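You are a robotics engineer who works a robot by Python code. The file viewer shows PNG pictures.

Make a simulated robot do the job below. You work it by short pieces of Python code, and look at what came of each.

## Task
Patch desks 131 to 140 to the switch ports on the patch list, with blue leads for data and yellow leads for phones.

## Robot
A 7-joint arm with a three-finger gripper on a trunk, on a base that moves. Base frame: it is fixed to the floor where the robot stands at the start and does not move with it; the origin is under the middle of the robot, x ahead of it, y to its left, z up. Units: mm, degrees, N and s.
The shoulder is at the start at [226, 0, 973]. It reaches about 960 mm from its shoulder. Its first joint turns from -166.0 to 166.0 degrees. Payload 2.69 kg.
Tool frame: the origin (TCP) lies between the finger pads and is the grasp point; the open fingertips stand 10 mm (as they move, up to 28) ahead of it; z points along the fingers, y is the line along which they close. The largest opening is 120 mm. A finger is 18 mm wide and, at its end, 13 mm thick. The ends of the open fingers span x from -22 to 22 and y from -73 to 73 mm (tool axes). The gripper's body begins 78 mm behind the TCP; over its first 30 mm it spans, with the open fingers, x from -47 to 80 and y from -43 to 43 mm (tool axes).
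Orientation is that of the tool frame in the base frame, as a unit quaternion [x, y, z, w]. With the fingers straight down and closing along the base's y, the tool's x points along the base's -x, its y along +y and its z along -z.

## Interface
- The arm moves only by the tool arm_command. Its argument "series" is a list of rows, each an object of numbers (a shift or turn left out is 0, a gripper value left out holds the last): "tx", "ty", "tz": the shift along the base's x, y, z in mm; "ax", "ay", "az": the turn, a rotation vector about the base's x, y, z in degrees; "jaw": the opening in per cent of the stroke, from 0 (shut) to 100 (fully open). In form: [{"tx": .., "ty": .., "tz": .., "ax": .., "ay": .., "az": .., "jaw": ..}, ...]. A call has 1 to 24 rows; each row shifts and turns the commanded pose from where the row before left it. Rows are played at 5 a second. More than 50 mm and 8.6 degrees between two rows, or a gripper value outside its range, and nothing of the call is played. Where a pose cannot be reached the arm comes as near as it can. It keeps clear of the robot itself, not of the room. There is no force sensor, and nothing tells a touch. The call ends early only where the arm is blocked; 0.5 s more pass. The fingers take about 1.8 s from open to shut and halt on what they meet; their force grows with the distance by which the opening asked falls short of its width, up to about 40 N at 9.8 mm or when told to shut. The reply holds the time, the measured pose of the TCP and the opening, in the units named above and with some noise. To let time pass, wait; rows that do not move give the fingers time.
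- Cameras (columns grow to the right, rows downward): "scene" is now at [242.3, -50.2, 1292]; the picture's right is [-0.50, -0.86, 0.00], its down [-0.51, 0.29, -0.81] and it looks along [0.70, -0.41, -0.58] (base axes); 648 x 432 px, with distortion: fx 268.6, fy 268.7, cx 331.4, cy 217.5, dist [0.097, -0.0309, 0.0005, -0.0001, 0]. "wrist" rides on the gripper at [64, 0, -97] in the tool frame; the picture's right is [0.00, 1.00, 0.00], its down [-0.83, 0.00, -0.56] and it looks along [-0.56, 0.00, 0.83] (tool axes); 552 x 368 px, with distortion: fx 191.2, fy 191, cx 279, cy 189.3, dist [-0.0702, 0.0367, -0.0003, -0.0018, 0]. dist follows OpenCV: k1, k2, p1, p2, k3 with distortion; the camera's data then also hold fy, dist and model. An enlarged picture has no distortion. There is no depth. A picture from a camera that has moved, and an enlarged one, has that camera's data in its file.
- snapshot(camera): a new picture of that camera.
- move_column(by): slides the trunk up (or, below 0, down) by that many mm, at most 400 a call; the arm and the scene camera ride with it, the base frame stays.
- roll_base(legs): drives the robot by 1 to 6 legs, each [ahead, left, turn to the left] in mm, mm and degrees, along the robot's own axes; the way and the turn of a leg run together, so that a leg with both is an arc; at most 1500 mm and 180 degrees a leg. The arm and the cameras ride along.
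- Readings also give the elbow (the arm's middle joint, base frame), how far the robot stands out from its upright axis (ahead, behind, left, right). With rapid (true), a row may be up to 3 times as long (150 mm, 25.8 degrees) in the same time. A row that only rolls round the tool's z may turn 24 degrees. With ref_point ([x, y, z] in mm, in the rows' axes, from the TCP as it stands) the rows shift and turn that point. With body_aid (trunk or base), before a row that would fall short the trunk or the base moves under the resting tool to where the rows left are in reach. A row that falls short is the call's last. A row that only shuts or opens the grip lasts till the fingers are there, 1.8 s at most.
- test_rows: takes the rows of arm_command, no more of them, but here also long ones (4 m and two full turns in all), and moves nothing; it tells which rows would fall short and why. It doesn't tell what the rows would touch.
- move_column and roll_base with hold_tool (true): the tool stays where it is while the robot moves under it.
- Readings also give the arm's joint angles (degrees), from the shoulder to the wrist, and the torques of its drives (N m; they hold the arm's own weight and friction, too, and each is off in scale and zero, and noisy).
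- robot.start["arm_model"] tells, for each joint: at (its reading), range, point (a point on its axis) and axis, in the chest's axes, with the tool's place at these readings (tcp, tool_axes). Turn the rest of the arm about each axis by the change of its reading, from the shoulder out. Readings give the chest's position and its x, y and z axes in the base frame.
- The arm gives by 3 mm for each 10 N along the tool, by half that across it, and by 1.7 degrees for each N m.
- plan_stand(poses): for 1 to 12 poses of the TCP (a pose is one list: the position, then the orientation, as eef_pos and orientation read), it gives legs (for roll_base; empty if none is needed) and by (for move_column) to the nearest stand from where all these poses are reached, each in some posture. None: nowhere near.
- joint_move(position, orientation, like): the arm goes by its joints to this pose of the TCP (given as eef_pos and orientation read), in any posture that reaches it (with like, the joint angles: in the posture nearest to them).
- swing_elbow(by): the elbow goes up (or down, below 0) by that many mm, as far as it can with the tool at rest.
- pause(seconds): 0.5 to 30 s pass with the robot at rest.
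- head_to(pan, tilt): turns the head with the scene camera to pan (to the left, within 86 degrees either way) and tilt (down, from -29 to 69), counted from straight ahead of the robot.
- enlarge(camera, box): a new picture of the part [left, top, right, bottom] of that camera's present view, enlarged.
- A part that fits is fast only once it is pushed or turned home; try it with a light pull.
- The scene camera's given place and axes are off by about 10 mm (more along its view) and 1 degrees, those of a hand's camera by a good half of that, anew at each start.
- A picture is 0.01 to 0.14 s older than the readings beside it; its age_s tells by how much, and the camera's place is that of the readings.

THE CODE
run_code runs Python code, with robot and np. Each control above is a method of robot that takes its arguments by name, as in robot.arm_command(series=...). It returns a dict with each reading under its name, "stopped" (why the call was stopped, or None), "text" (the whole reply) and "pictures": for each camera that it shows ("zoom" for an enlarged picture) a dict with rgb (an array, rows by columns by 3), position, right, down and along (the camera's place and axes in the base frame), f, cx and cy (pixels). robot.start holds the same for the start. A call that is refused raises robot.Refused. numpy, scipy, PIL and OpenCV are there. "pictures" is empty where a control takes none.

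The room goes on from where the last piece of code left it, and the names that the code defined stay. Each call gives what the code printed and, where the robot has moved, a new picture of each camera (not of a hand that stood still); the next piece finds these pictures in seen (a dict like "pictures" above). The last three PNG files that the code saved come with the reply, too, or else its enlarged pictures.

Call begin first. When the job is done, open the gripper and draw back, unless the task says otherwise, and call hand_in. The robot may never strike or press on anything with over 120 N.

Request:
begin()

```text
The code runs in /workdir/runs/start0.
time: 0.0
eef_pos: [381.4, 275.1, 999.6]
orientation: [0.0, 1.0, 0.0, 0.0]
finger_gap: 120.0
joint angles: [4.5, 105.5, -52.8, 122.0, -55.1, 110.6, -50.7]
joint torques: [-0.13, 12.18, 6.98, -3.58, -0.07, -0.17, 0.44]
elbow: [568.2, 1.1, 1088.9]
trunk travel left (down, up): [-550.0, 63.0]
robot x, y, heading: [2.4, -2.5, 0.0]
stands out: [643.0, 306.0, 356.0, 306.0]
chest position: [126.2, -0.8, 973.2]
chest axes: [[1.0, 0.0, 0.0], [0.0, 1.0, 0.0], [0.0, 0.0, 1.0]]
head pan, tilt: [-30.2, 35.8]
at 0 s; pictures: scene, wrist
```

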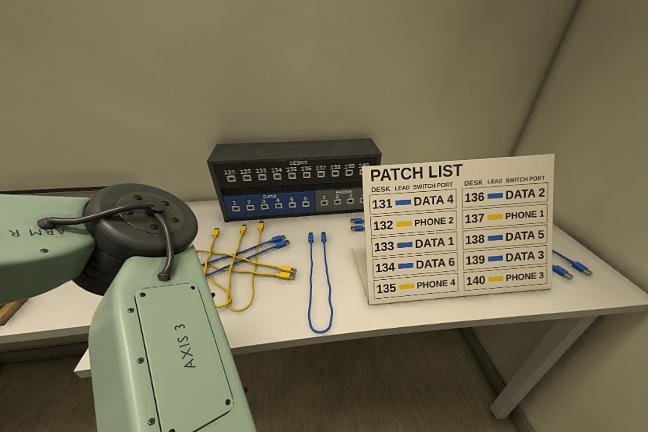

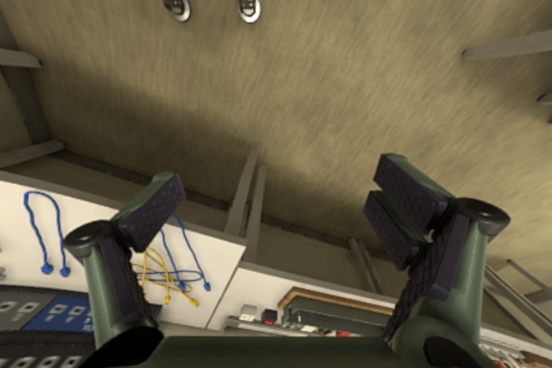

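```python
print(robot.start.keys())
for k,v in robot.start.items():
    if k!='pictures': print(k, v)
for k,v in robot.start['pictures'].items():
    print(k,{a:b for a,b in v.items() if a!='rgb'})
r1=robot.enlarge(camera='scene',box=[355,145,565,310])
r2=robot.enlarge(camera='scene',box=[200,125,390,235])
r3=robot.enlarge(camera='scene',box=[185,205,385,345])
print(r1['text'])
```

```text
dict_keys(['stopped', 'text', 'time', 'eef_pos', 'orientation', 'finger_gap', 'joint angles', 'joint torques', 'elbow', 'trunk travel left (down, up)', 'robot x, y, heading', 'stands out', 'chest position', 'chest axes', 'head pan, tilt', 'pictures', 'arm_model'])
stopped None
text time: 0.0
eef_pos: [381.4, 275.1, 999.6]
orientation: [0.0, 1.0, 0.0, 0.0]
finger_gap: 120.0
joint angles: [4.5, 105.5, -52.8, 122.0, -55.1, 110.6, -50.7]
joint torques: [-0.13, 12.18, 6.98, -3.58, -0.07, -0.17, 0.44]
elbow: [568.2, 1.1, 1088.9]
trunk travel left (down, up): [-550.0, 63.0]
robot x, y, heading: [2.4, -2.5, 0.0]
stands out: [643.0, 306.0, 356.0, 306.0]
chest position: [126.2, -0.8, 973.2]
chest axes: [[1.0, 0.0, 0.0], [0.0, 1.0, 0.0], [0.0, 0.0, 1.0]]
head pan, tilt: [-30.2, 35.8]
time 0.0
eef_pos [381.4, 275.1, 999.6]
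orientation [0.0, 1.0, 0.0, 0.0]
finger_gap 120.0
joint angles [4.5, 105.5, -52.8, 122.0, -55.1, 110.6, -50.7]
joint torques [-0.13, 12.18, 6.98, -3.58, -0.07, -0.17, 0.44]
elbow [568.2, 1.1, 1088.9]
trunk travel left (down, up) [-550.0, 63.0]
robot x, y, heading [2.4, -2.5, 0.0]
stands out [643.0, 306.0, 356.0, 306.0]
chest position [126.2, -0.8, 973.2]
chest axes [[1.0, 0.0, 0.0], [0.0, 1.0, 0.0], [0.0, 0.0, 1.0]]
head pan, tilt [-30.2, 35.8]
arm_model {'at': [4.5, 105.53, -52.8, 122.01, -55.07, 110.6, -50.68], 'range': [[-164.0, 164.0], [-66.0, 124.0], [-147.0, 147.0], [2.0, 147.0], [-164.0, 164.0], [-115.0, 115.0], [-172.0, 172.0]], 'point': [[100.0, 0.0, 100.0], [100.0, 0.0, 0.0], [203.7, -8.2, 28.9], [442.3, 1.3, 117.0], [400.8, 97.5, 176.4], [255.7, 274.8, 262.6], [255.7, 274.8, 192.6]], 'axis': [[0.0, 0.0, -1.0], [-0.0784, -0.9969, 0.0], [0.9605, -0.0755, 0.2678], [-0.2601, -0.586, 0.7675], [-0.5931, 0.7242, 0.3519], [-0.7736, -0.6336, 0.0001], [0.0, 0.0, -1.0]], 'slides': [False, False, False, False, False, False, False], 'tcp': [255.7, 274.8, 27.2], 'tool_axes': [[-1.0, 0.0001, 0.0], [0.0001, 1.0, 0.0], [0.0, 0.0, -1.0]]}
scene {'position': array([ 242.3,  -50.2, 1292. ]), 'right': array([-0.5035, -0.864 ,  0.    ]), 'down': array([-0.5052,  0.2944, -0.8112]), 'along': array([ 0.7009, -0.4085, -0.5847]), 'f': 268.6, 'cx': 331.4, 'cy': 217.5, 'fy': 268.7, 'dist': array([ 0.097 , -0.0309,  0.0005, -0.0001,  0.    ]), 'model': 'radial', 'age_s': 0.119}
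wrist {'position': array([ 316.6,  274. , 1097.8]), 'right': array([-5.1e-03,  1.0e+00,  7.0e-04]), 'down': array([0.8302, 0.0039, 0.5576]), 'along': array([ 0.5576,  0.0035, -0.8302]), 'f': 191.2, 'cx': 279.0, 'cy': 189.3, 'fy': 191.0, 'dist': array([-0.0702,  0.0367, -0.0003, -0.0018,  0.    ]), 'model': 'radial', 'age_s': 0.122}
2.67 times; it has an f, cx and cy of its own
at 0 s; pictures: 002_zoom.png, 003_zoom.png, 004_zoom.png
```

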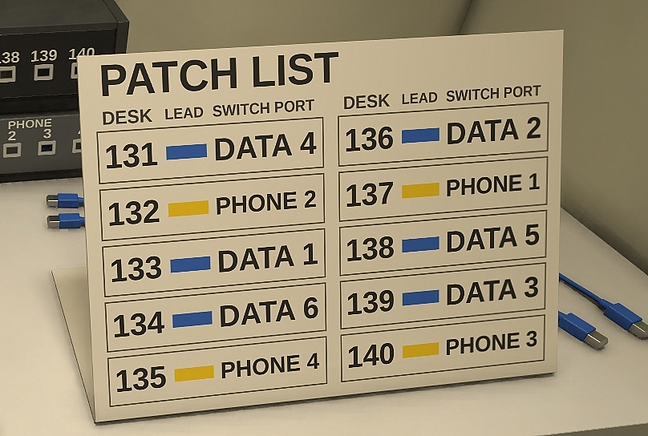

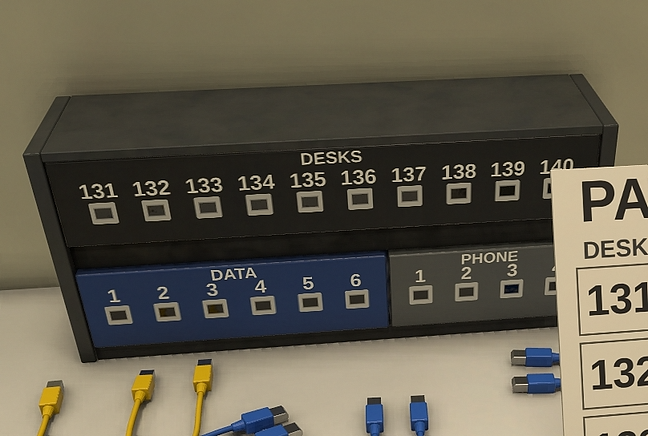

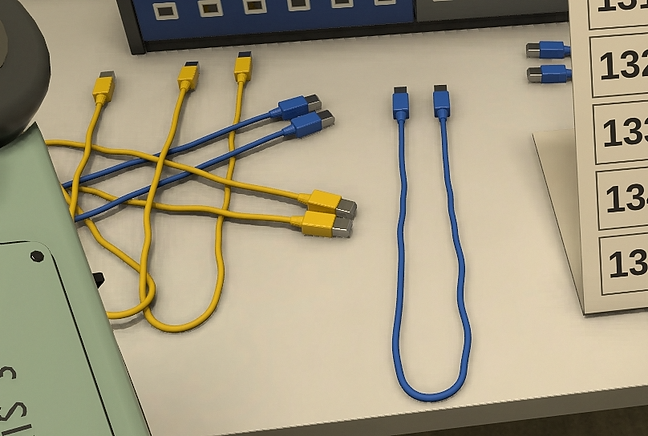

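```python
import datetime, cv2
from PIL import Image
from scipy.spatial.transform import Rotation as Rot
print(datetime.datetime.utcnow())
np.set_printoptions(precision=2,suppress=True,linewidth=160)
def Kof(p): return np.array([[p['f'],0,p['cx']],[0,p.get('fy',p['f']),p['cy']],[0,0,1.]])
def Dof(p): return np.array(p['dist'],float) if p.get('dist') is not None else np.zeros(5)
def Rof(p): return np.array([p['right'],p['down'],p['along']]).T
def ray(p,uv):
    n=cv2.undistortPointsIter(np.array([[uv]],float),Kof(p),Dof(p),None,None,(3,50,1e-9))[0,0]
    d=Rof(p)@np.array([n[0],n[1],1]); return np.array(p['position']),d/np.linalg.norm(d)
def onz(p,uv,z):
    o,d=ray(p,uv); return o+d*(z-o[2])/d[2]
def proj(p,X):
    X=np.atleast_2d(X).astype(float); c=(X-p['position'])@Rof(p)
    return cv2.projectPoints(c,np.zeros(3),np.zeros(3),Kof(p),Dof(p))[0][:,0]
def tri(obs):
    A=np.zeros((3,3));b=np.zeros(3)
    for p,uv in obs:
        o,d=ray(p,uv);M=np.eye(3)-np.outer(d,d);A+=M;b+=M@o
    X=np.linalg.solve(A,b)
    return X,[float(np.linalg.norm(np.cross(X-ray(p,uv)[0],ray(p,uv)[1]))) for p,uv in obs]
def save(p,name,s=1):
    im=Image.fromarray(p['rgb'] if isinstance(p,dict) else p)
    if s!=1: im=im.resize((int(im.width*s),int(im.height*s)),Image.LANCZOS)
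    im.save(name+'.png')
P0=robot.start['pictures']
print({a:b for a,b in r2['pictures']['zoom'].items() if a!='rgb'})
a=robot.head_to(pan=20,tilt=35); print(a['text']); 
PA=robot.snapshot(camera='scene')['pictures']['scene']; save(PA,'a')
b=robot.head_to(pan=-70,tilt=35); PB=robot.snapshot(camera='scene')['pictures']['scene']; save(PB,'b')
b=robot.head_to(pan=-25,tilt=40)
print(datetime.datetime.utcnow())
```

```text
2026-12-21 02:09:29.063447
{'position': array([ 242.3,  -50.2, 1292. ]), 'right': array([-0.5 , -0.86,  0.  ]), 'down': array([-0.51,  0.29, -0.81]), 'along': array([ 0.7 , -0.41, -0.58]), 'f': 930.7, 'cx': 445.7, 'cy': 346.1, 'age_s': 0.119}
time: 1.6
eef_pos: [381.4, 275.1, 999.6]
orientation: [0.0, 1.0, 0.0, 0.0]
finger_gap: 120.0
joint angles: [4.5, 105.5, -52.8, 122.0, -55.1, 110.6, -50.7]
joint torques: [-0.33, 12.38, 6.71, -3.59, -0.04, -0.12, 0.4]
elbow: [568.2, 1.1, 1088.9]
trunk travel left (down, up): [-550.0, 63.0]
robot x, y, heading: [2.4, -2.5, 0.0]
stands out: [644.0, 306.0, 356.0, 306.0]
chest position: [126.2, -0.8, 973.2]
chest axes: [[1.0, 0.0, 0.0], [0.0, 1.0, 0.0], [0.0, 0.0, 1.0]]
head pan, tilt: [20.0, 35.0]
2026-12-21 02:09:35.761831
at 5 s; pictures: scene, wrist, a.png, b.png
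```

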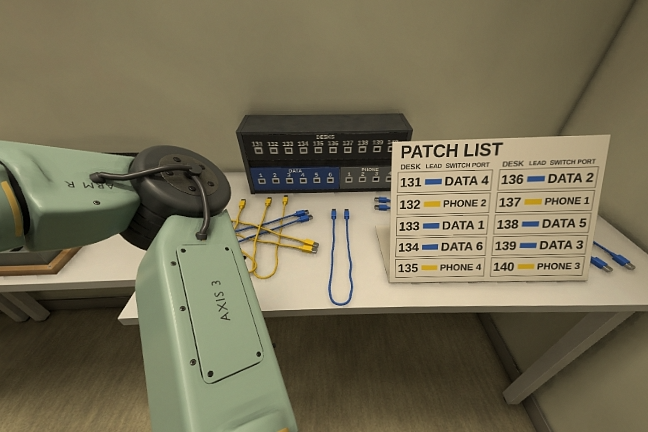

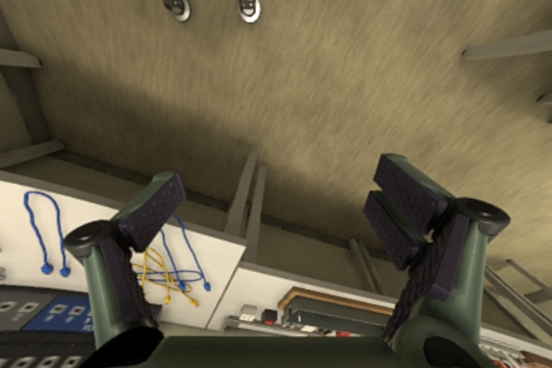

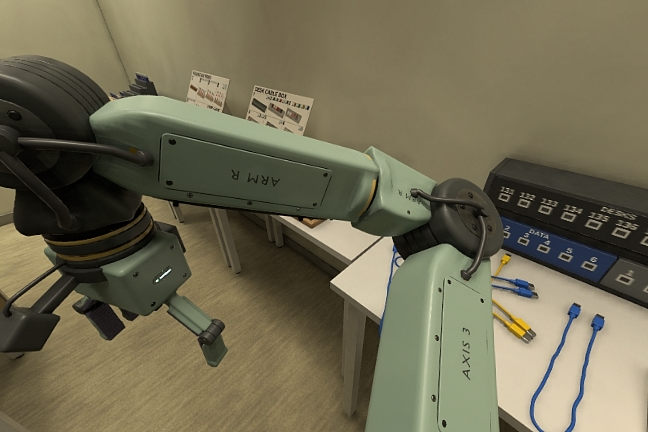

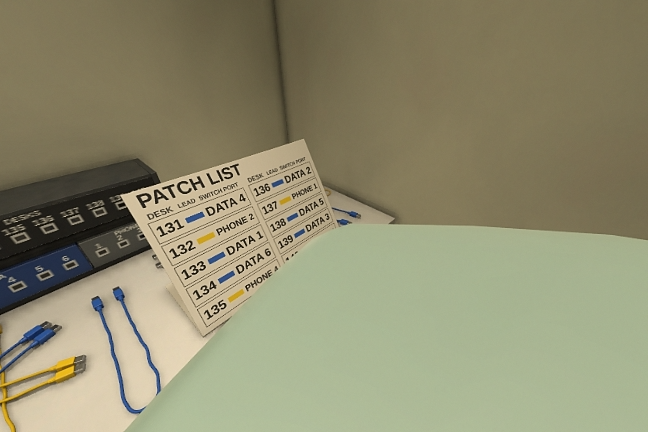

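```python
S=seen['scene'];W=seen['wrist']
print(tri([(S,(118,320)),(W,(246,247))]))
print(tri([(S,(333,213)),(W,(65,271))]))
print(tri([(S,(347,213)),(W,(47,268))]))
print(tri([(S,(341,304)),(W,(36,192))]))
for z in (700,750,800):
  print(z,[onz(S,uv,z) for uv in [(118,320),(640,305),(246,200),(392,196),(389,281),(585,280),(376,227)]])
print(robot.start['arm_model'])
```

```text
(array([662.83, 199.69, 809.77]), [4.986451641477511, 4.986451641477038])
(array([ 780.6 , -294.81,  802.59]), [0.7975208157458813, 0.7975208157460756])
(array([ 769.05, -333.44,  798.63]), [1.4958082104681227, 1.495808210468057])
(array([ 519.64, -187.63,  798.76]), [5.4188875820761915, 5.4188875820764135])
700 [array([752.08, 251.22, 700.  ]), array([ 287.47, -849.66,  700.  ]), array([1094.04,  -94.3 ,  700.  ]), array([ 891.62, -590.15,  700.  ]), array([ 576.03, -361.58,  700.  ]), array([ 380.92, -812.41,  700.  ]), array([ 769.83, -444.41,  700.  ])]
750 [array([708.58, 226.26, 750.  ]), array([ 283.71, -780.46,  750.  ]), array([1021.3,  -89.7,  750. ]), array([ 836.19, -543.14,  750.  ]), array([ 547.59, -334.13,  750.  ]), array([ 369.17, -746.4 ,  750.  ]), array([ 724.81, -409.87,  750.  ])]
800 [array([665.08, 201.3 , 800.  ]), array([ 279.95, -711.26,  800.  ]), array([948.55, -85.11, 800.  ]), array([ 780.76, -496.14,  800.  ]), array([ 519.15, -306.68,  800.  ]), array([ 357.41, -680.39,  800.  ]), array([ 679.8 , -375.34,  800.  ])]
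{'at': [4.5, 105.53, -52.8, 122.01, -55.07, 110.6, -50.68], 'range': [[-164.0, 164.0], [-66.0, 124.0], [-147.0, 147.0], [2.0, 147.0], [-164.0, 164.0], [-115.0, 115.0], [-172.0, 172.0]], 'point': [[100.0, 0.0, 100.0], [100.0, 0.0, 0.0], [203.7, -8.2, 28.9], [442.3, 1.3, 117.0], [400.8, 97.5, 176.4], [255.7, 274.8, 262.6], [255.7, 274.8, 192.6]], 'axis': [[0.0, 0.0, -1.0], [-0.0784, -0.9969, 0.0], [0.9605, -0.0755, 0.2678], [-0.2601, -0.586, 0.7675], [-0.5931, 0.7242, 0.3519], [-0.7736, -0.6336, 0.0001], [0.0, 0.0, -1.0]], 'slides': [False, False, False, False, False, False, False], 'tcp': [255.7, 274.8, 27.2], 'tool_axes': [[-1.0, 0.0001, 0.0], [0.0001, 1.0, 0.0], [0.0, 0.0, -1.0]]}
at 5 s; pictures: none, as the robot has not moved
```

```python
AM=robot.start['arm_model']
last=dict(robot.start)
def upd(r):
    global last
    last={k:v for k,v in r.items()}
    if r.get('stopped'): print('STOPPED',r['stopped'])
    return r
def fk(q,chestp=None,chestA=None):
    if chestp is None: chestp=np.array(last['chest position']); chestA=np.array(last['chest axes']).T
    T=np.eye(4); pts=[];axs=[]
    for i in range(7):
        a=np.array(AM['axis'][i]);a=a/np.linalg.norm(a);p=np.array(AM['point'][i])
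        pts.append(T[:3,:3]@p+T[:3,3]);axs.append(T[:3,:3]@a)
        R=Rot.from_rotvec(a*np.radians(q[i]-AM['at'][i])).as_matrix()
        M=np.eye(4);M[:3,:3]=R;M[:3,3]=p-R@p;T=T@M
    tcp=T[:3,:3]@np.array(AM['tcp'])+T[:3,3];R=T[:3,:3]@np.array(AM['tool_axes']).T
    return chestA@tcp+chestp,chestA@R,np.array(pts)@chestA.T+chestp,np.array(axs)@chestA.T
print(fk(last['joint angles']))
print(fk([0,0,0,0,0,0,0]))
r=upd(robot.roll_base(legs=[[0,0,-23]])); print(r['text'])
r=upd(robot.head_to(pan=0,tilt=40))
```

```text
(array([ 382.03,  274.1 , 1000.36]), array([[-1.,  0., -0.],
       [ 0.,  1.,  0.],
       [ 0.,  0., -1.]]), array([[ 226.2 ,   -0.8 , 1073.2 ],
       [ 226.2 ,   -0.8 ,  973.2 ],
       [ 329.92,   -9.  , 1002.05],
       [ 568.56,    0.5 , 1090.02],
       [ 527.11,   96.7 , 1149.46],
       [ 382.09,  274.01, 1235.76],
       [ 382.07,  274.04, 1165.76]]), array([[ 0.  ,  0.  , -1.  ],
       [-0.08, -1.  ,  0.  ],
       [ 0.96, -0.08,  0.27],
       [-0.26, -0.59,  0.77],
       [-0.59,  0.72,  0.35],
       [-0.77, -0.63,  0.  ],
       [-0.  ,  0.  , -1.  ]]))
(array([226.38,  -0.73,  17.82]), array([[-1., -0.,  0.],
       [-0.,  1.,  0.],
       [-0.,  0., -1.]]), array([[ 226.2 ,   -0.8 , 1073.2 ],
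       [ 226.2 ,   -0.8 ,  973.2 ],
       [ 226.19,   -0.84,  865.24],
       [ 261.57,   -0.83,  613.18],
       [ 226.39,   -0.85,  498.  ],
       [ 226.35,   -0.76,  253.22],
       [ 226.36,   -0.75,  183.22]]), array([[ 0.,  0., -1.],
       [ 0., -1.,  0.],
       [ 0.,  0., -1.],
       [ 0., -1.,  0.],
       [ 0.,  0., -1.],
       [ 0., -1., -0.],
       [ 0.,  0., -1.]]))
time: 6.9
eef_pos: [458.5, 104.5, 999.8]
orientation: [0.2, 0.98, 0.0, -0.001]
finger_gap: 120.0
joint angles: [4.5, 105.5, -52.8, 122.0, -55.1, 110.6, -50.7]
joint torques: [-0.54, 12.58, 6.64, -3.61, -0.03, -0.02, 0.44]
elbow: [521.4, -220.6, 1089.0]
trunk travel left (down, up): [-550.0, 63.0]
robot x, y, heading: [1.4, -2.3, -23.1]
stands out: [644.0, 306.0, 357.0, 306.0]
chest position: [115.8, -49.0, 972.3]
chest axes: [[0.9208, -0.3901, 0.0], [0.3901, 0.9208, -0.0001], [0.0, 0.0001, 1.0]]
head pan, tilt: [-24.9, 40.1]
at 8 s; pictures: scene, wrist
```

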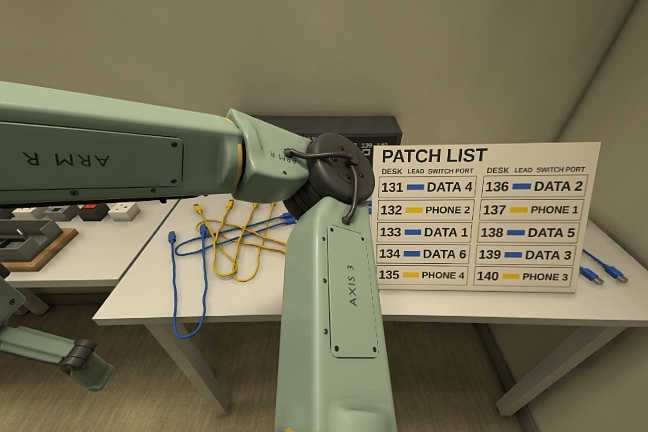

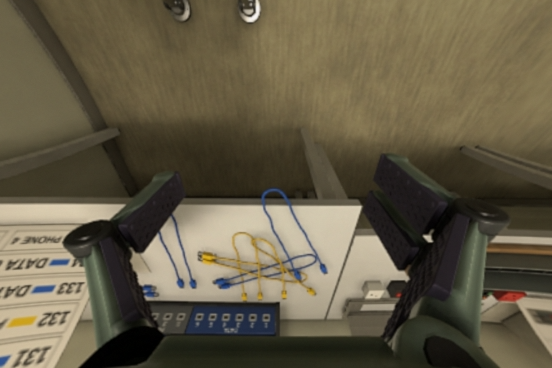

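```python
HD=-22.9
def setframe(h):
    global RT,HD
    HD=h;RT=Rot.from_euler('z',h,degrees=True).as_matrix()
setframe(HD)
def T2B(x): return np.asarray(x,float)@RT.T
def B2T(x): return np.asarray(x,float)@RT
def ori(yaw,pitch,roll=0):
    # tool in table frame. pitch: fingers below horizontal (90=down); yaw: heading of fingers; camera on top/far side for roll=0
    p=np.radians(pitch)
    z=np.array([np.cos(p),0,-np.sin(p)]);x=np.array([np.sin(p),0,np.cos(p)]);y=np.cross(z,x)
    return Rot.from_euler('z',yaw,degrees=True).as_matrix()@np.array([x,y,z]).T@Rot.from_euler('z',roll,degrees=True).as_matrix()
def pose(r=None):
    r=r or last
    return B2T(r['eef_pos']),RT.T@Rot.from_quat(r['orientation']).as_matrix()
def mkrows(p0,R0,p1,R1,step=40,astep=7,jaw=None):
    d=T2B(np.array(p1)-p0);rv=T2B(Rot.from_matrix(R1@R0.T).as_rotvec(degrees=True))
    n=max(1,int(np.ceil(np.linalg.norm(d)/step)),int(np.ceil(np.linalg.norm(rv)/astep)))
    row=dict(zip(['tx','ty','tz','ax','ay','az'],[float(x) for x in np.r_[d,rv]/n]))
    if jaw is not None: row['jaw']=jaw
    return [dict(row) for _ in range(n)]
def st():
    p,R=pose();print('t',last['time'],'pos',p,'z',R[:,2],'x',R[:,0],'gap',last['finger_gap'],'q',last['joint angles'],'elb',B2T(last['elbow']))
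S=seen['scene']
print(B2T(tri([(P0['scene'],(363,166)),(S,(373,146))])[0]),B2T(onz(S,(378,290),800)),B2T(onz(S,(576,292),800)))
for uv,uv2 in [((363,166),(373,146)),((554,153),(601,141))]:
    o,d=ray(S,uv2);o=B2T(o);d=B2T(d)
    print([o+d*(u-o[0])/d[0] for u in (600,650,700)])
p,R=pose();st()
rows=mkrows(p,R,[600,150,1120],ori(0,90,180))
print(robot.test_rows(series=rows)['text'])
```

```text
[ 742.1   -81.73 1053.48] [591.5 -99.2 800. ] [ 594.51 -495.25  800.  ]
[array([ 600.  ,  -58.11, 1120.52]), array([ 650.  ,  -66.42, 1096.91]), array([ 700.  ,  -74.73, 1073.3 ])]
[array([ 600.  , -351.16, 1121.86]), array([ 650.  , -401.64, 1098.45]), array([ 700.  , -452.12, 1075.03])]
t 8.2 pos [381.95 274.35 999.9 ] z [-0. -0. -1.] x [-1.  0.  0.] gap 120.0 q [4.5, 105.5, -52.8, 122.0, -55.1, 110.6, -50.7] elb [ 566.15   -0.32 1089.  ]
every row is in reach
at 8 s; pictures: scene, wrist
```

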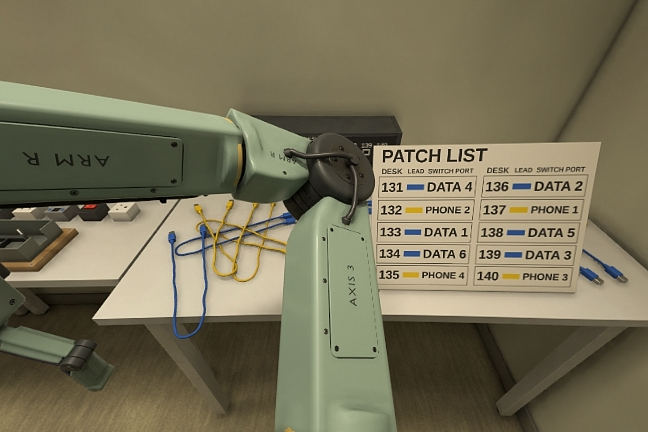

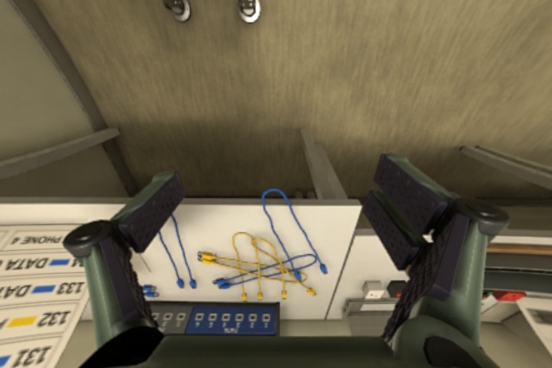

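```python
def arm(rows,**k):
    r=None
    for i in range(0,len(rows),24):
        r=upd(robot.arm_command(series=rows[i:i+24],**k))
        if r.get('stopped'): break
    return r
def go(p1,R1=None,step=40,astep=7,jaw=None):
    p,R=pose()
    if R1 is None: R1=R
    return arm(mkrows(p,R,p1,R1,step,astep,jaw))
r=upd(robot.move_column(by=60)); st()
r=go([560,220,1100],ori(0,90,180)); print(r['text']); st()
```

```text
t 9.5 pos [ 382.14  273.89 1059.  ] z [-0. -0. -1.] x [-1.  0.  0.] gap 120.0 q [4.5, 105.6, -52.8, 121.9, -55.0, 110.7, -50.7] elb [ 567.81    3.2  1149.3 ]
time: 11.6
eef_pos: [602.3, -12.9, 1100.7]
orientation: [0.2, 0.98, 0.0, -0.001]
finger_gap: 120.0
joint angles: [25.1, 113.5, -60.4, 103.4, -58.3, 110.3, -89.5]
joint torques: [-0.31, 13.74, 7.73, -2.94, 0.01, -0.12, 0.46]
elbow: [447.0, -306.3, 1191.1]
joints allow a turn about the tool's z of: [260.0, -80.0]
trunk travel left (down, up): [-610.0, 3.0]
robot x, y, heading: [1.4, -2.3, -23.1]
stands out: [623.0, 306.0, 306.0, 306.0]
chest position: [116.3, -48.9, 1033.5]
chest axes: [[0.9206, -0.3905, 0.0001], [0.3905, 0.9206, 0.0], [0.0, 0.0001, 1.0]]
head pan, tilt: [0.0, 40.1]
t 11.6 pos [ 559.85  222.49 1100.7 ] z [-0. -0. -1.] x [-1.  0.  0.] gap 120.0 q [25.1, 113.5, -60.4, 103.4, -58.3, 110.3, -89.5] elb [ 530.96 -108.22 1191.1 ]
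at 12 s; pictures: scene, wrist
```

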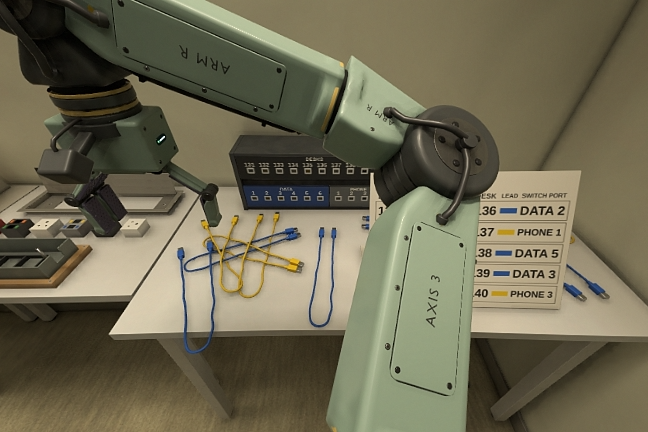

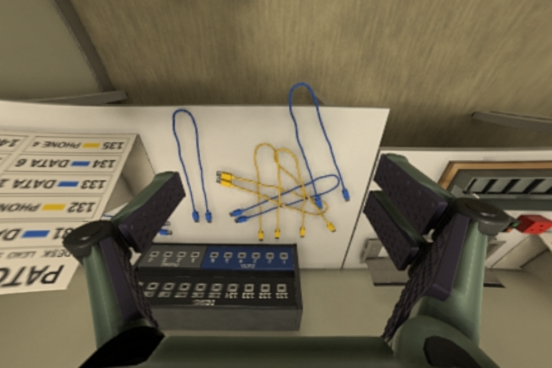

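```python
def zoom(cam,box):
    return robot.enlarge(camera=cam,box=[int(b) for b in box])['pictures']['zoom']
Z1=zoom('wrist',[205,135,365,245]); Z2=zoom('wrist',[135,235,310,335]); Z3=zoom('scene',[255,205,345,280])
print(Z1['rgb'].shape,Z1['f'])
```

```text
(372, 552, 3) 634.0
at 12 s; pictures: 019_zoom.png, 020_zoom.png, 021_zoom.png
```

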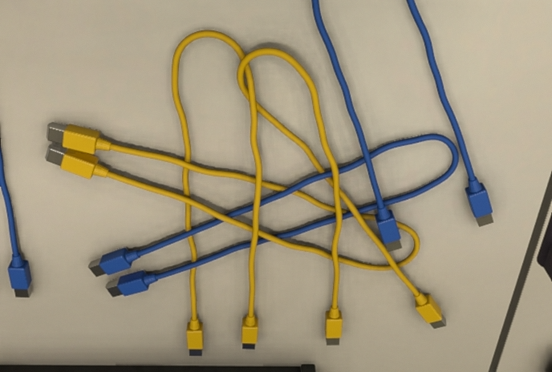

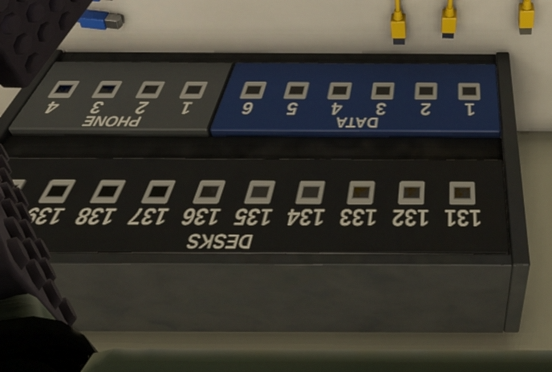

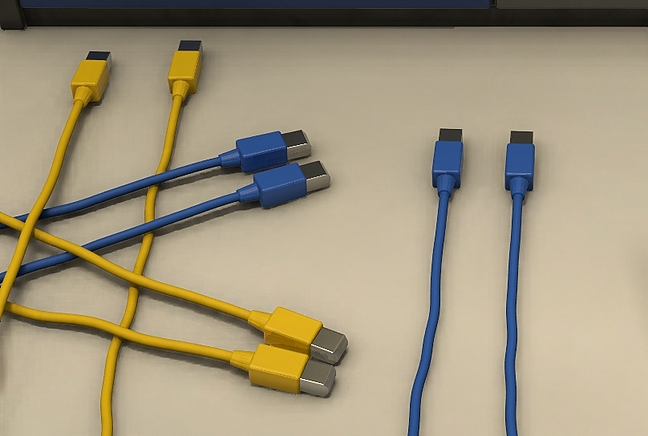

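```python
def rollz(deg,step=20):
    p,R=pose();n=int(np.ceil(abs(deg)/step));a=T2B(R[:,2])*deg/n
    return arm([dict(ax=float(a[0]),ay=float(a[1]),az=float(a[2])) for _ in range(n)])
rollz(180);st()
p,R=pose()
rows=mkrows(p,R,[760,150,1130],ori(0,56))
print(robot.test_rows(series=rows)['text'])
r=arm(rows);st()
```

```text
t 13.7 pos [ 559.24  220.6  1102.5 ] z [-0. -0. -1.] x [ 1. -0. -0.] gap 120.0 q [28.5, 119.3, -64.0, 103.2, -54.1, 105.1, 86.6] elb [ 510.46 -119.05 1226.6 ]
every row is in reach
t 15.5 pos [ 758.13  150.9  1130.4 ] z [ 0.55 -0.   -0.83] x [0.83 0.   0.55] gap 120.0 q [36.4, 115.6, -65.7, 99.0, -91.5, 95.5, 66.3] elb [ 497.67 -164.84 1204.6 ]
at 15 s; pictures: scene, wrist
```

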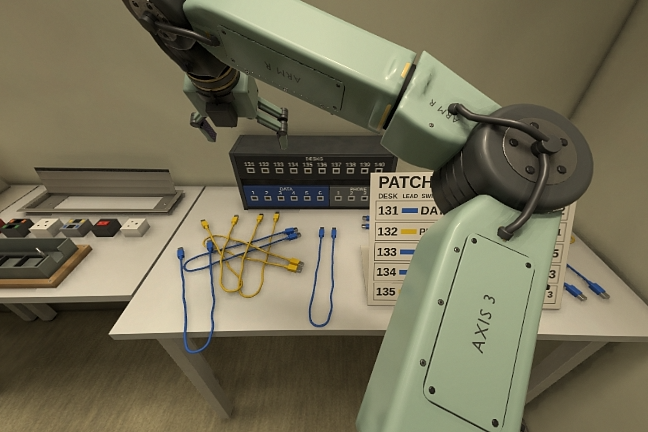

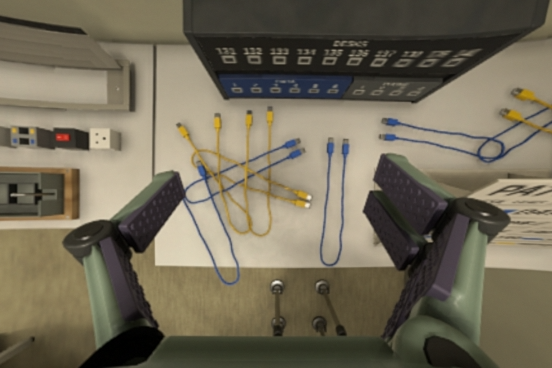

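```python
V=[]  # views for calibration
V.append((dict(last),seen['wrist']))
p,R=pose()
rows=mkrows(p,R,[840,-330,1170],ori(-20,56))
print(robot.test_rows(series=rows)['text'])
r=go([800,0,1170],ori(-5,56));st()
r=go([830,-330,1170],ori(-20,56));st()
```

```text
every row is in reach
t 17.6 pos [ 802.22   -1.78 1168.2 ] z [ 0.56 -0.05 -0.83] x [ 0.83 -0.07  0.56] gap 120.0 q [49.7, 113.3, -61.0, 91.3, -92.0, 95.8, 50.7] elb [ 457.73 -225.78 1192.7 ]
t 19.9 pos [ 831.12 -329.24 1170.7 ] z [ 0.53 -0.19 -0.83] x [ 0.78 -0.28  0.56] gap 120.0 q [63.1, 109.3, -62.2, 63.1, -98.1, 91.4, 22.2] elb [ 405.39 -284.58 1165.5 ]
at 20 s; pictures: scene, wrist
```

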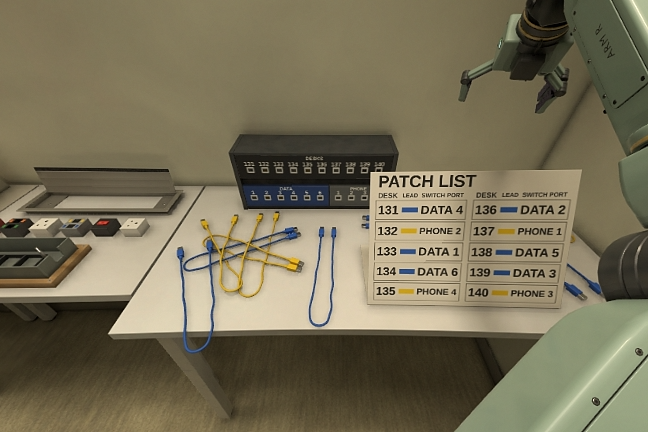

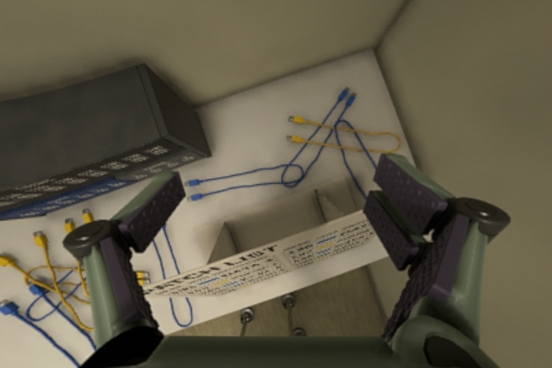

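```python
def ortho(pics,u0,u1,v0,v1,z=803,s=1.0,grid=50,name=None,marks=()):
    H=int((u1-u0)*s);Wd=int((v1-v0)*s)
    uu,vv=np.meshgrid(u1-(np.arange(H)+.5)/s,v1-(np.arange(Wd)+.5)/s,indexing='ij')
    X=T2B(np.stack([uu,vv,np.full_like(uu,z)],-1).reshape(-1,3))
    out=np.zeros((H,Wd,3),np.uint8)
    for p in pics:
        c=(X-p['position'])@Rof(p);ok=c[:,2]>1
        x=c[:,0]/np.maximum(c[:,2],1);y=c[:,1]/np.maximum(c[:,2],1);r2=x*x+y*y;k=Dof(p)
        ok&=r2<4
        rad=1+k[0]*r2+k[1]*r2**2
        xd=x*rad+2*k[2]*x*y+k[3]*(r2+2*x*x);yd=y*rad+k[2]*(r2+2*y*y)+2*k[3]*x*y
        K=Kof(p);mx=(K[0,0]*xd+K[0,2]).astype(np.float32);my=(K[1,1]*yd+K[1,2]).astype(np.float32)
        h,w=p['rgb'].shape[:2];ok&=(mx>0)&(mx<w-1)&(my>0)&(my<h-1)
        im=cv2.remap(p['rgb'],mx.reshape(H,Wd),my.reshape(H,Wd),cv2.INTER_CUBIC);ok=ok.reshape(H,Wd)
        out[ok]=im[ok]
    raw=out.copy()
    if grid:
        ov=out.copy()
        for u in range(int(np.ceil(u0/grid))*grid,int(u1)+1,grid):
            y=int((u1-u)*s);cv2.line(ov,(0,y),(Wd,y),(255,0,0),1)
        for v in range(int(np.ceil(v0/grid))*grid,int(v1)+1,grid):
            x=int((v1-v)*s);cv2.line(ov,(x,0),(x,H),(255,0,0),1)
        out=cv2.addWeighted(ov,.25,out,.75,0)
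        for u in range(int(np.ceil(u0/grid))*grid,int(u1)+1,grid):
            cv2.putText(out,str(u),(2,int((u1-u)*s)-2),0,.4,(255,0,0),1,cv2.LINE_AA)
        for v in range(int(np.ceil(v0/grid))*grid,int(v1)+1,grid):
            cv2.putText(out,str(v),(int((v1-v)*s)+2,12),0,.4,(255,0,0),1,cv2.LINE_AA)
    for m in marks: cv2.drawMarker(out,(int((v1-m[1])*s),int((u1-m[0])*s)),(255,0,255),0,8,1)
    if name: save(out,name)
    return raw
V.append((dict(last),seen['wrist']))
T1=[seen['wrist']]+[zoom('wrist',b) for b in ([170,130,320,230],[270,70,420,170],[270,150,420,250])]
ortho(T1,520,1100,-900,50,s=1.3,name='o1')
Sx=[seen['scene']]+[zoom('scene',b) for b in ([160,195,340,315],[160,260,340,380],[500,220,648,320])]
ortho(Sx,450,1050,-900,520,s=1,name='o2')
```

```text
at 20 s; pictures: o1.png, o2.png
```

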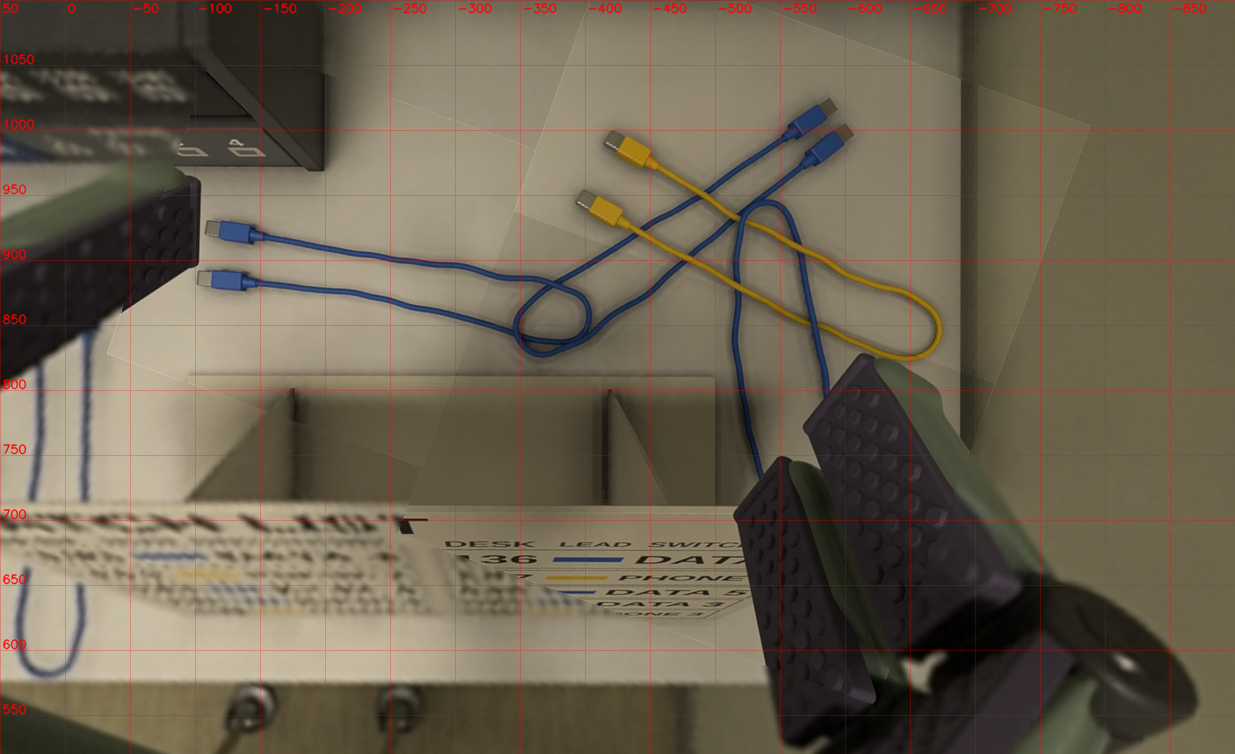

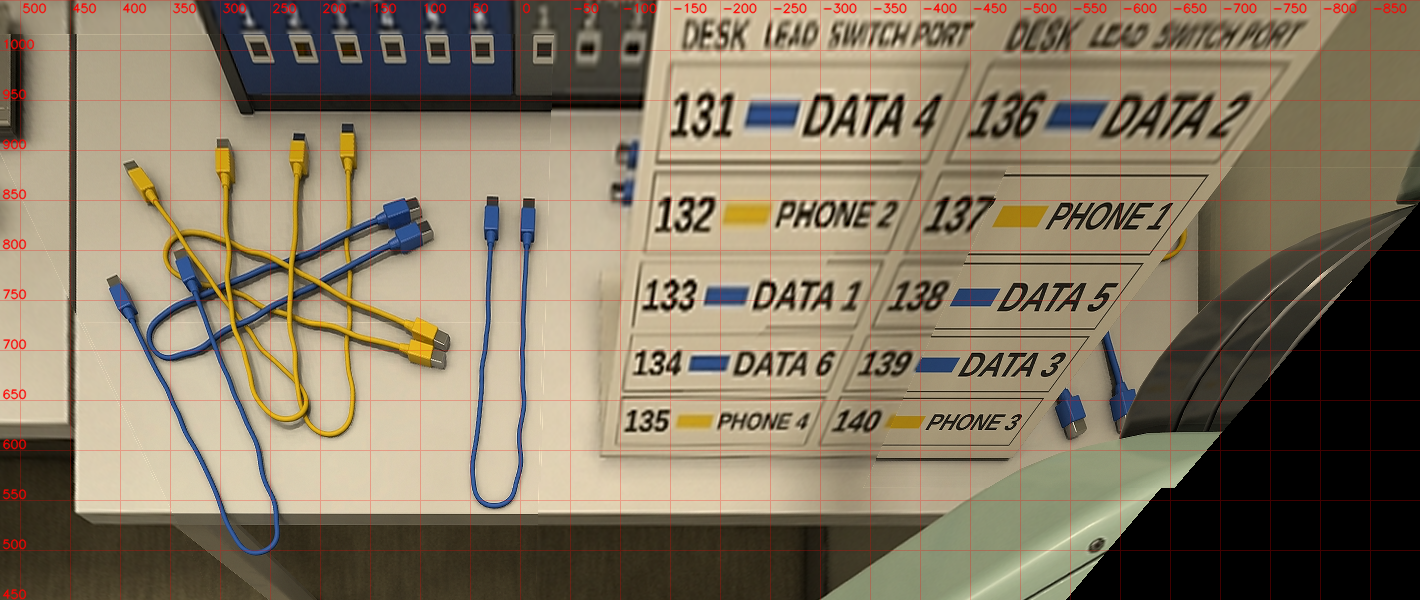

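```python
r=go([800,0,1170],ori(-5,56))
r=go([720,120,1050],ori(0,40));st()
V.append((dict(last),seen['wrist']))
W=robot.snapshot(camera='wrist')['pictures']['wrist']; V[-1]=(dict(last),W)
save(W,'w',2); save(V[0][1],'w0',2)
```

```text
t 23.5 pos [ 719.27  118.53 1049.  ] z [ 0.76  0.   -0.65] x [0.65 0.   0.76] gap 120.0 q [49.0, 108.0, -68.5, 128.8, -112.0, 88.3, 82.8] elb [ 472.56 -234.93 1154.2 ]
at 23 s; pictures: scene, wrist, w.png, w0.png
```

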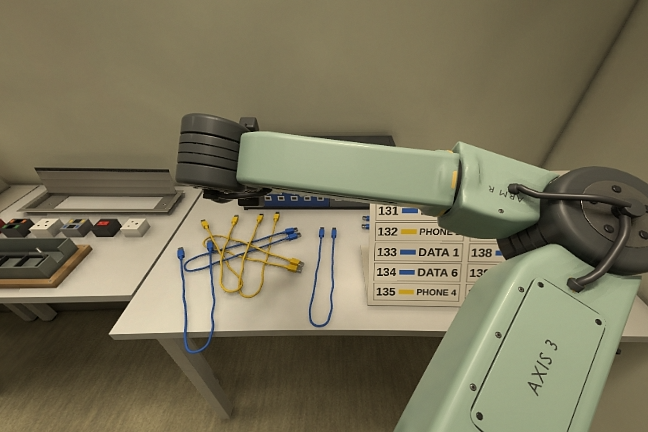

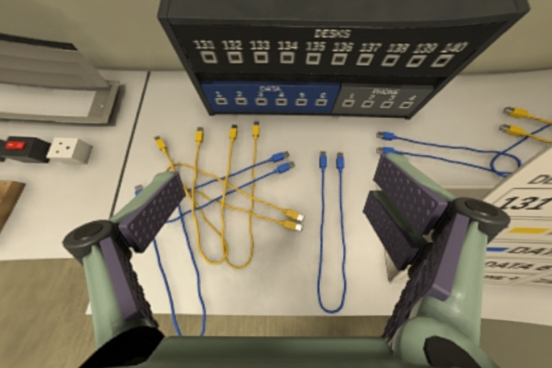

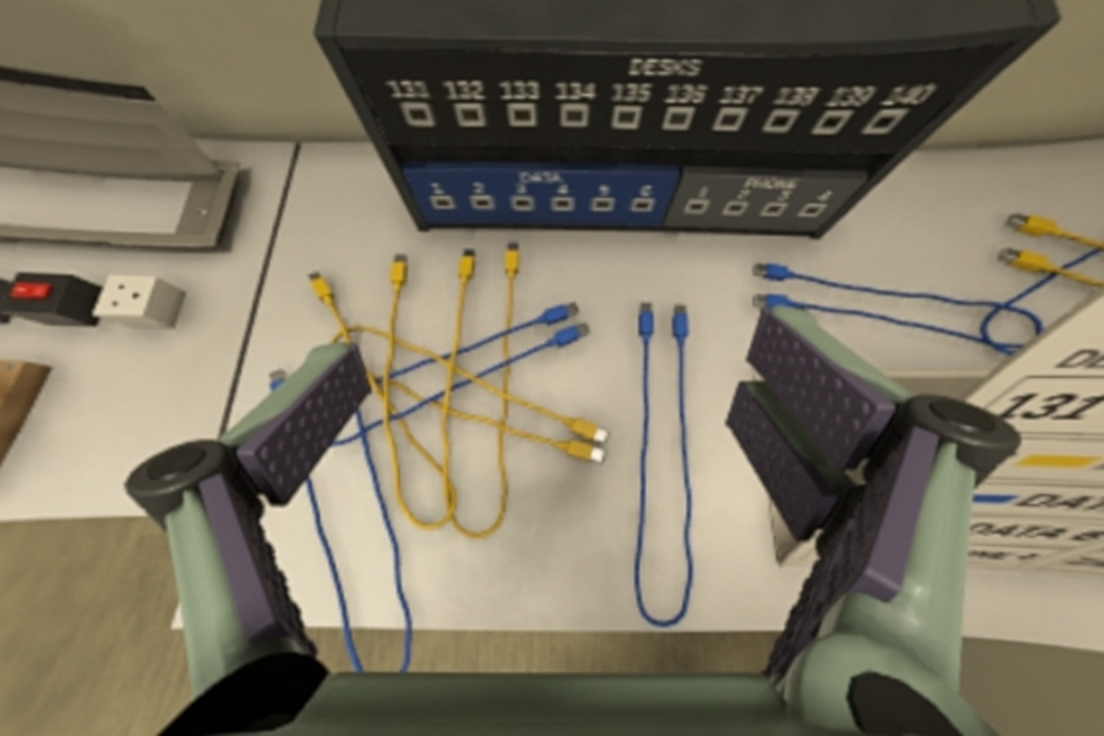

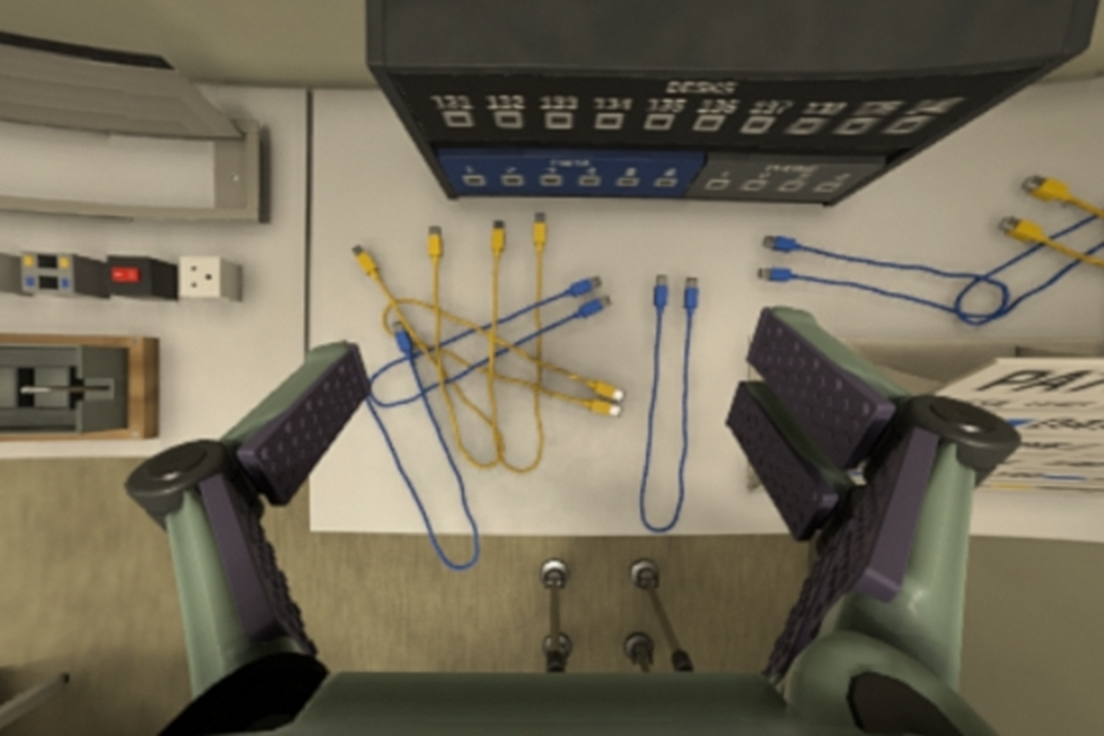

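```python
W0=V[0][1];W2=V[2][1]
def h(x,y): return ((x-.5)/2,(y-.5)/2)
for n,a,b,c in [('131',(458,119),(418,114),(461,193)),('136',(710,123),(677,118),(209,191)),('D1',(474,180),(442,202),(468,91)),('P4',(832,188),(813,209),(62,89))]:
    X,e=tri([(W0,h(*a)),(W2,h(*b)),(Z2,c)]);print(n,B2T(X),np.round(e,1))
for n,a,b in [('bl',(448,199),(420,229)),('tl',(370,66),(318,36)),('corner',(310,530),(174,629))]:
    X,e=tri([(W0,h(*a)),(W2,h(*b))]);print(n,B2T(X),np.round(e,1))
p,R=pose(V[2][0]);W=V[2][1]
print(R.T@(B2T(W['position'])-p),R.T@RT.T@Rof(W))
p,R=pose(V[0][0]);W=V[0][1]
print(R.T@(B2T(W['position'])-p),R.T@RT.T@Rof(W))
print(repr(last['orientation']),repr(last['eef_pos']),W['right'].tolist())
```

```text
131 [966.35 230.72 939.76] [3.3 3.9 2.6]
136 [967.1   24.88 937.74] [1.9 3.8 2.8]
D1 [965.41 238.69 843.2 ] [3.5 3.5 2.6]
P4 [ 963.81 -147.22  842.78] [1.5 3.6 2.3]
bl [981.19 288.03 773.4 ] [1.4 1.4]
tl [981.58 286.6  977.88] [0.4 0.4]
corner [551.06 481.25 750.14] [1. 1.]
[ 62.74  -0.7  -98.52] [[ 0.01 -0.83 -0.56]
 [ 1.    0.    0.  ]
 [-0.   -0.56  0.83]]
[ 63.71  -0.56 -97.06] [[ 0.   -0.83 -0.56]
 [ 1.    0.    0.  ]
 [ 0.   -0.56  0.83]]
[0.889, -0.178, 0.413, 0.082] [708.7, -170.7, 1049.0] [-0.3861, -0.9224, 0.0028]
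at 23 s; pictures: none, as the robot has not moved
```

```python
def clipbox(c,w,h_,Wd=552,H=368):
    l=min(max(c[0]-w/2,0),Wd-w);t=min(max(c[1]-h_/2,0),H-h_);return [l,t,l+w,t+h_]
def zoomat(X,w=138,cam='wrist',base=None):
    base=base or robot.snapshot(camera=cam)['pictures'][cam]
    c=proj(base,T2B(X))[0];H,Wd=base['rgb'].shape[:2]
    return zoom(cam,clipbox(c,w,w*2/3,Wd,H))
CV=[]
def calview():
    robot.pause(seconds=0.5)
    r=upd(robot.snapshot(camera='wrist')) ;b=r['pictures']['wrist']
    zs=[zoomat([965,v,890],w=180,base=b) for v in (160,-60)]
    CV.append(dict(base=b,z=zs))
r=robot.snapshot(camera='wrist');print(r.keys(),r['text'])
```

```text
dict_keys(['stopped', 'text', 'taken', 'pictures']) taken
at 23 s; pictures: none, as the robot has not moved
```

```python
CV=[]
def calview():
    r=upd(robot.pause(seconds=0.5))
    b=robot.snapshot(camera='wrist')['pictures']['wrist']
    zs=[zoomat([965,v,890],w=200,base=b) for v in (150,-50)]
    CV.append(dict(r=dict(last),base=b,z=zs))
for pos,o in [([720,120,1050],ori(0,40)),([760,150,980],ori(0,25)),([780,300,960],ori(-20,30)),([800,330,1000],ori(-30,35,25)),([800,150,960],ori(-10,45,-20)),([830,150,930],ori(0,40))]:
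    p,R=pose();rows=mkrows(p,R,pos,o)
    t=robot.test_rows(series=rows)['text']
    if 'every row' not in t: print(t);continue
    arm(rows);calview();st()
save(CV[-1]['z'][0],'a');save(CV[1]['z'][1],'b')
```

```text
t 24.4 pos [ 719.76  119.93 1050.2 ] z [ 0.76  0.   -0.65] x [0.65 0.   0.76] gap 120.0 q [48.8, 108.1, -68.5, 128.5, -111.9, 88.3, 82.6] elb [ 473.6  -231.99 1158.1 ]
t 26.0 pos [759.98 150.38 980.5 ] z [ 0.91 -0.01 -0.42] x [ 0.42 -0.    0.91] gap 120.0 q [41.5, 104.5, -88.2, 131.8, -143.2, 86.4, 97.4] elb [ 508.64 -205.47 1125.  ]
t 27.7 pos [781.17 298.61 961.  ] z [ 0.82 -0.29 -0.5 ] x [ 0.47 -0.18  0.87] gap 120.0 q [4.1, 105.8, -96.9, 99.6, -131.1, 104.8, 110.4] elb [ 571.73    8.55 1125.  ]
t 29.5 pos [799.04 329.82 999.9 ] z [ 0.71 -0.41 -0.57] x [ 0.24 -0.62  0.75] gap 120.0 q [-6.2, 105.5, -93.5, 79.5, -126.6, 110.1, 130.2] elb [ 567.34   70.85 1128.9 ]
t 32.3 pos [801.77 151.42 961.1 ] z [ 0.69 -0.12 -0.71] x [0.72 0.22 0.66] gap 120.0 q [34.3, 106.9, -86.7, 112.4, -117.8, 86.0, 71.2] elb [ 531.41 -163.5  1141.5 ]
t 33.8 pos [830.77 150.1  930.  ] z [ 0.76 -0.01 -0.65] x [0.65 0.   0.76] gap 120.0 q [37.5, 99.4, -88.8, 113.7, -130.3, 78.1, 82.8] elb [ 529.04 -188.49 1093.9 ]
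at 34 s; pictures: scene, wrist, a.png, b.png
```

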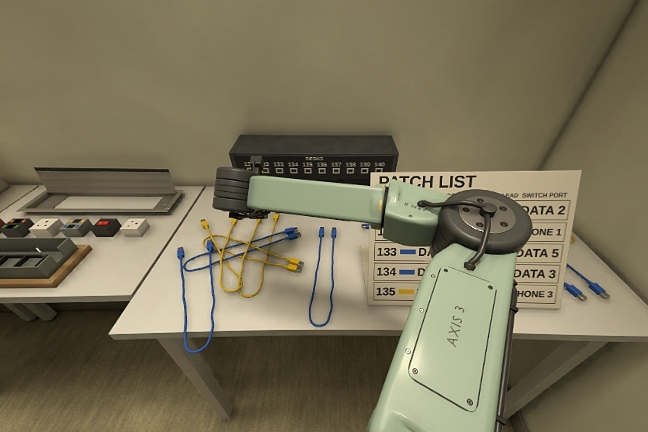

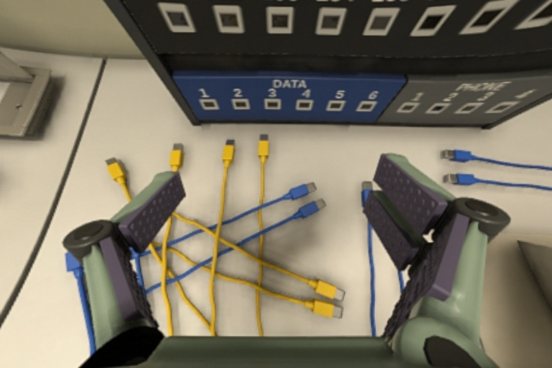

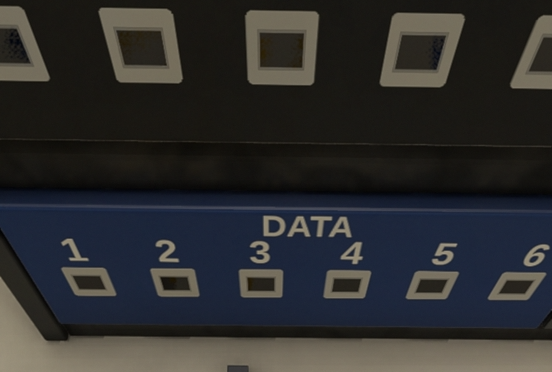

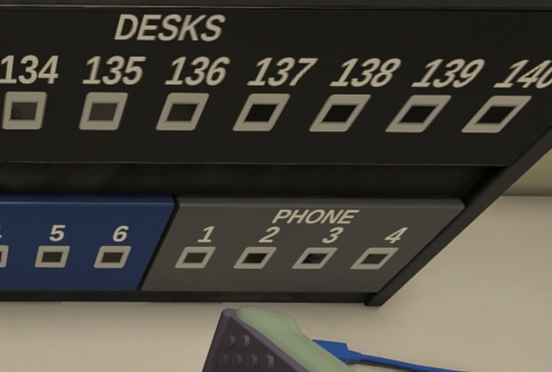

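```python
def warp(p,Xt):
    sh=Xt.shape[:2];X=T2B(Xt.reshape(-1,3))
    c=(X-p['position'])@Rof(p);ok=c[:,2]>1
    x=c[:,0]/np.maximum(c[:,2],1);y=c[:,1]/np.maximum(c[:,2],1);r2=x*x+y*y;k=Dof(p);ok&=r2<4
    rad=1+k[0]*r2+k[1]*r2**2
    xd=x*rad+2*k[2]*x*y+k[3]*(r2+2*x*x);yd=y*rad+k[2]*(r2+2*y*y)+2*k[3]*x*y
    K=Kof(p);mx=(K[0,0]*xd+K[0,2]).astype(np.float32);my=(K[1,1]*yd+K[1,2]).astype(np.float32)
    h_,w=p['rgb'].shape[:2];ok&=(mx>0)&(mx<w-1)&(my>0)&(my<h_-1)
    im=cv2.remap(p['rgb'],mx.reshape(sh),my.reshape(sh),cv2.INTER_CUBIC);ok=ok.reshape(sh);im[~ok]=0
    return im,ok
def front(pics,u,v0,v1,z0,z1,s=2):
    H=int((z1-z0)*s);Wd=int((v1-v0)*s)
    zz,vv=np.meshgrid(z1-(np.arange(H)+.5)/s,v1-(np.arange(Wd)+.5)/s,indexing='ij')
    X=np.stack([np.full_like(zz,u),vv,zz],-1);out=np.zeros((H,Wd,3),np.uint8)
    for p in pics:
        im,ok=warp(p,X);out[ok]=im[ok]
    return out
ims=[front(c['z'],970,-200,300,800,980,1.4) for c in CV]
save(np.vstack([np.hstack(ims[i:i+2]) for i in (0,2,4)]),'a')
```

```text
at 34 s; pictures: a.png
```

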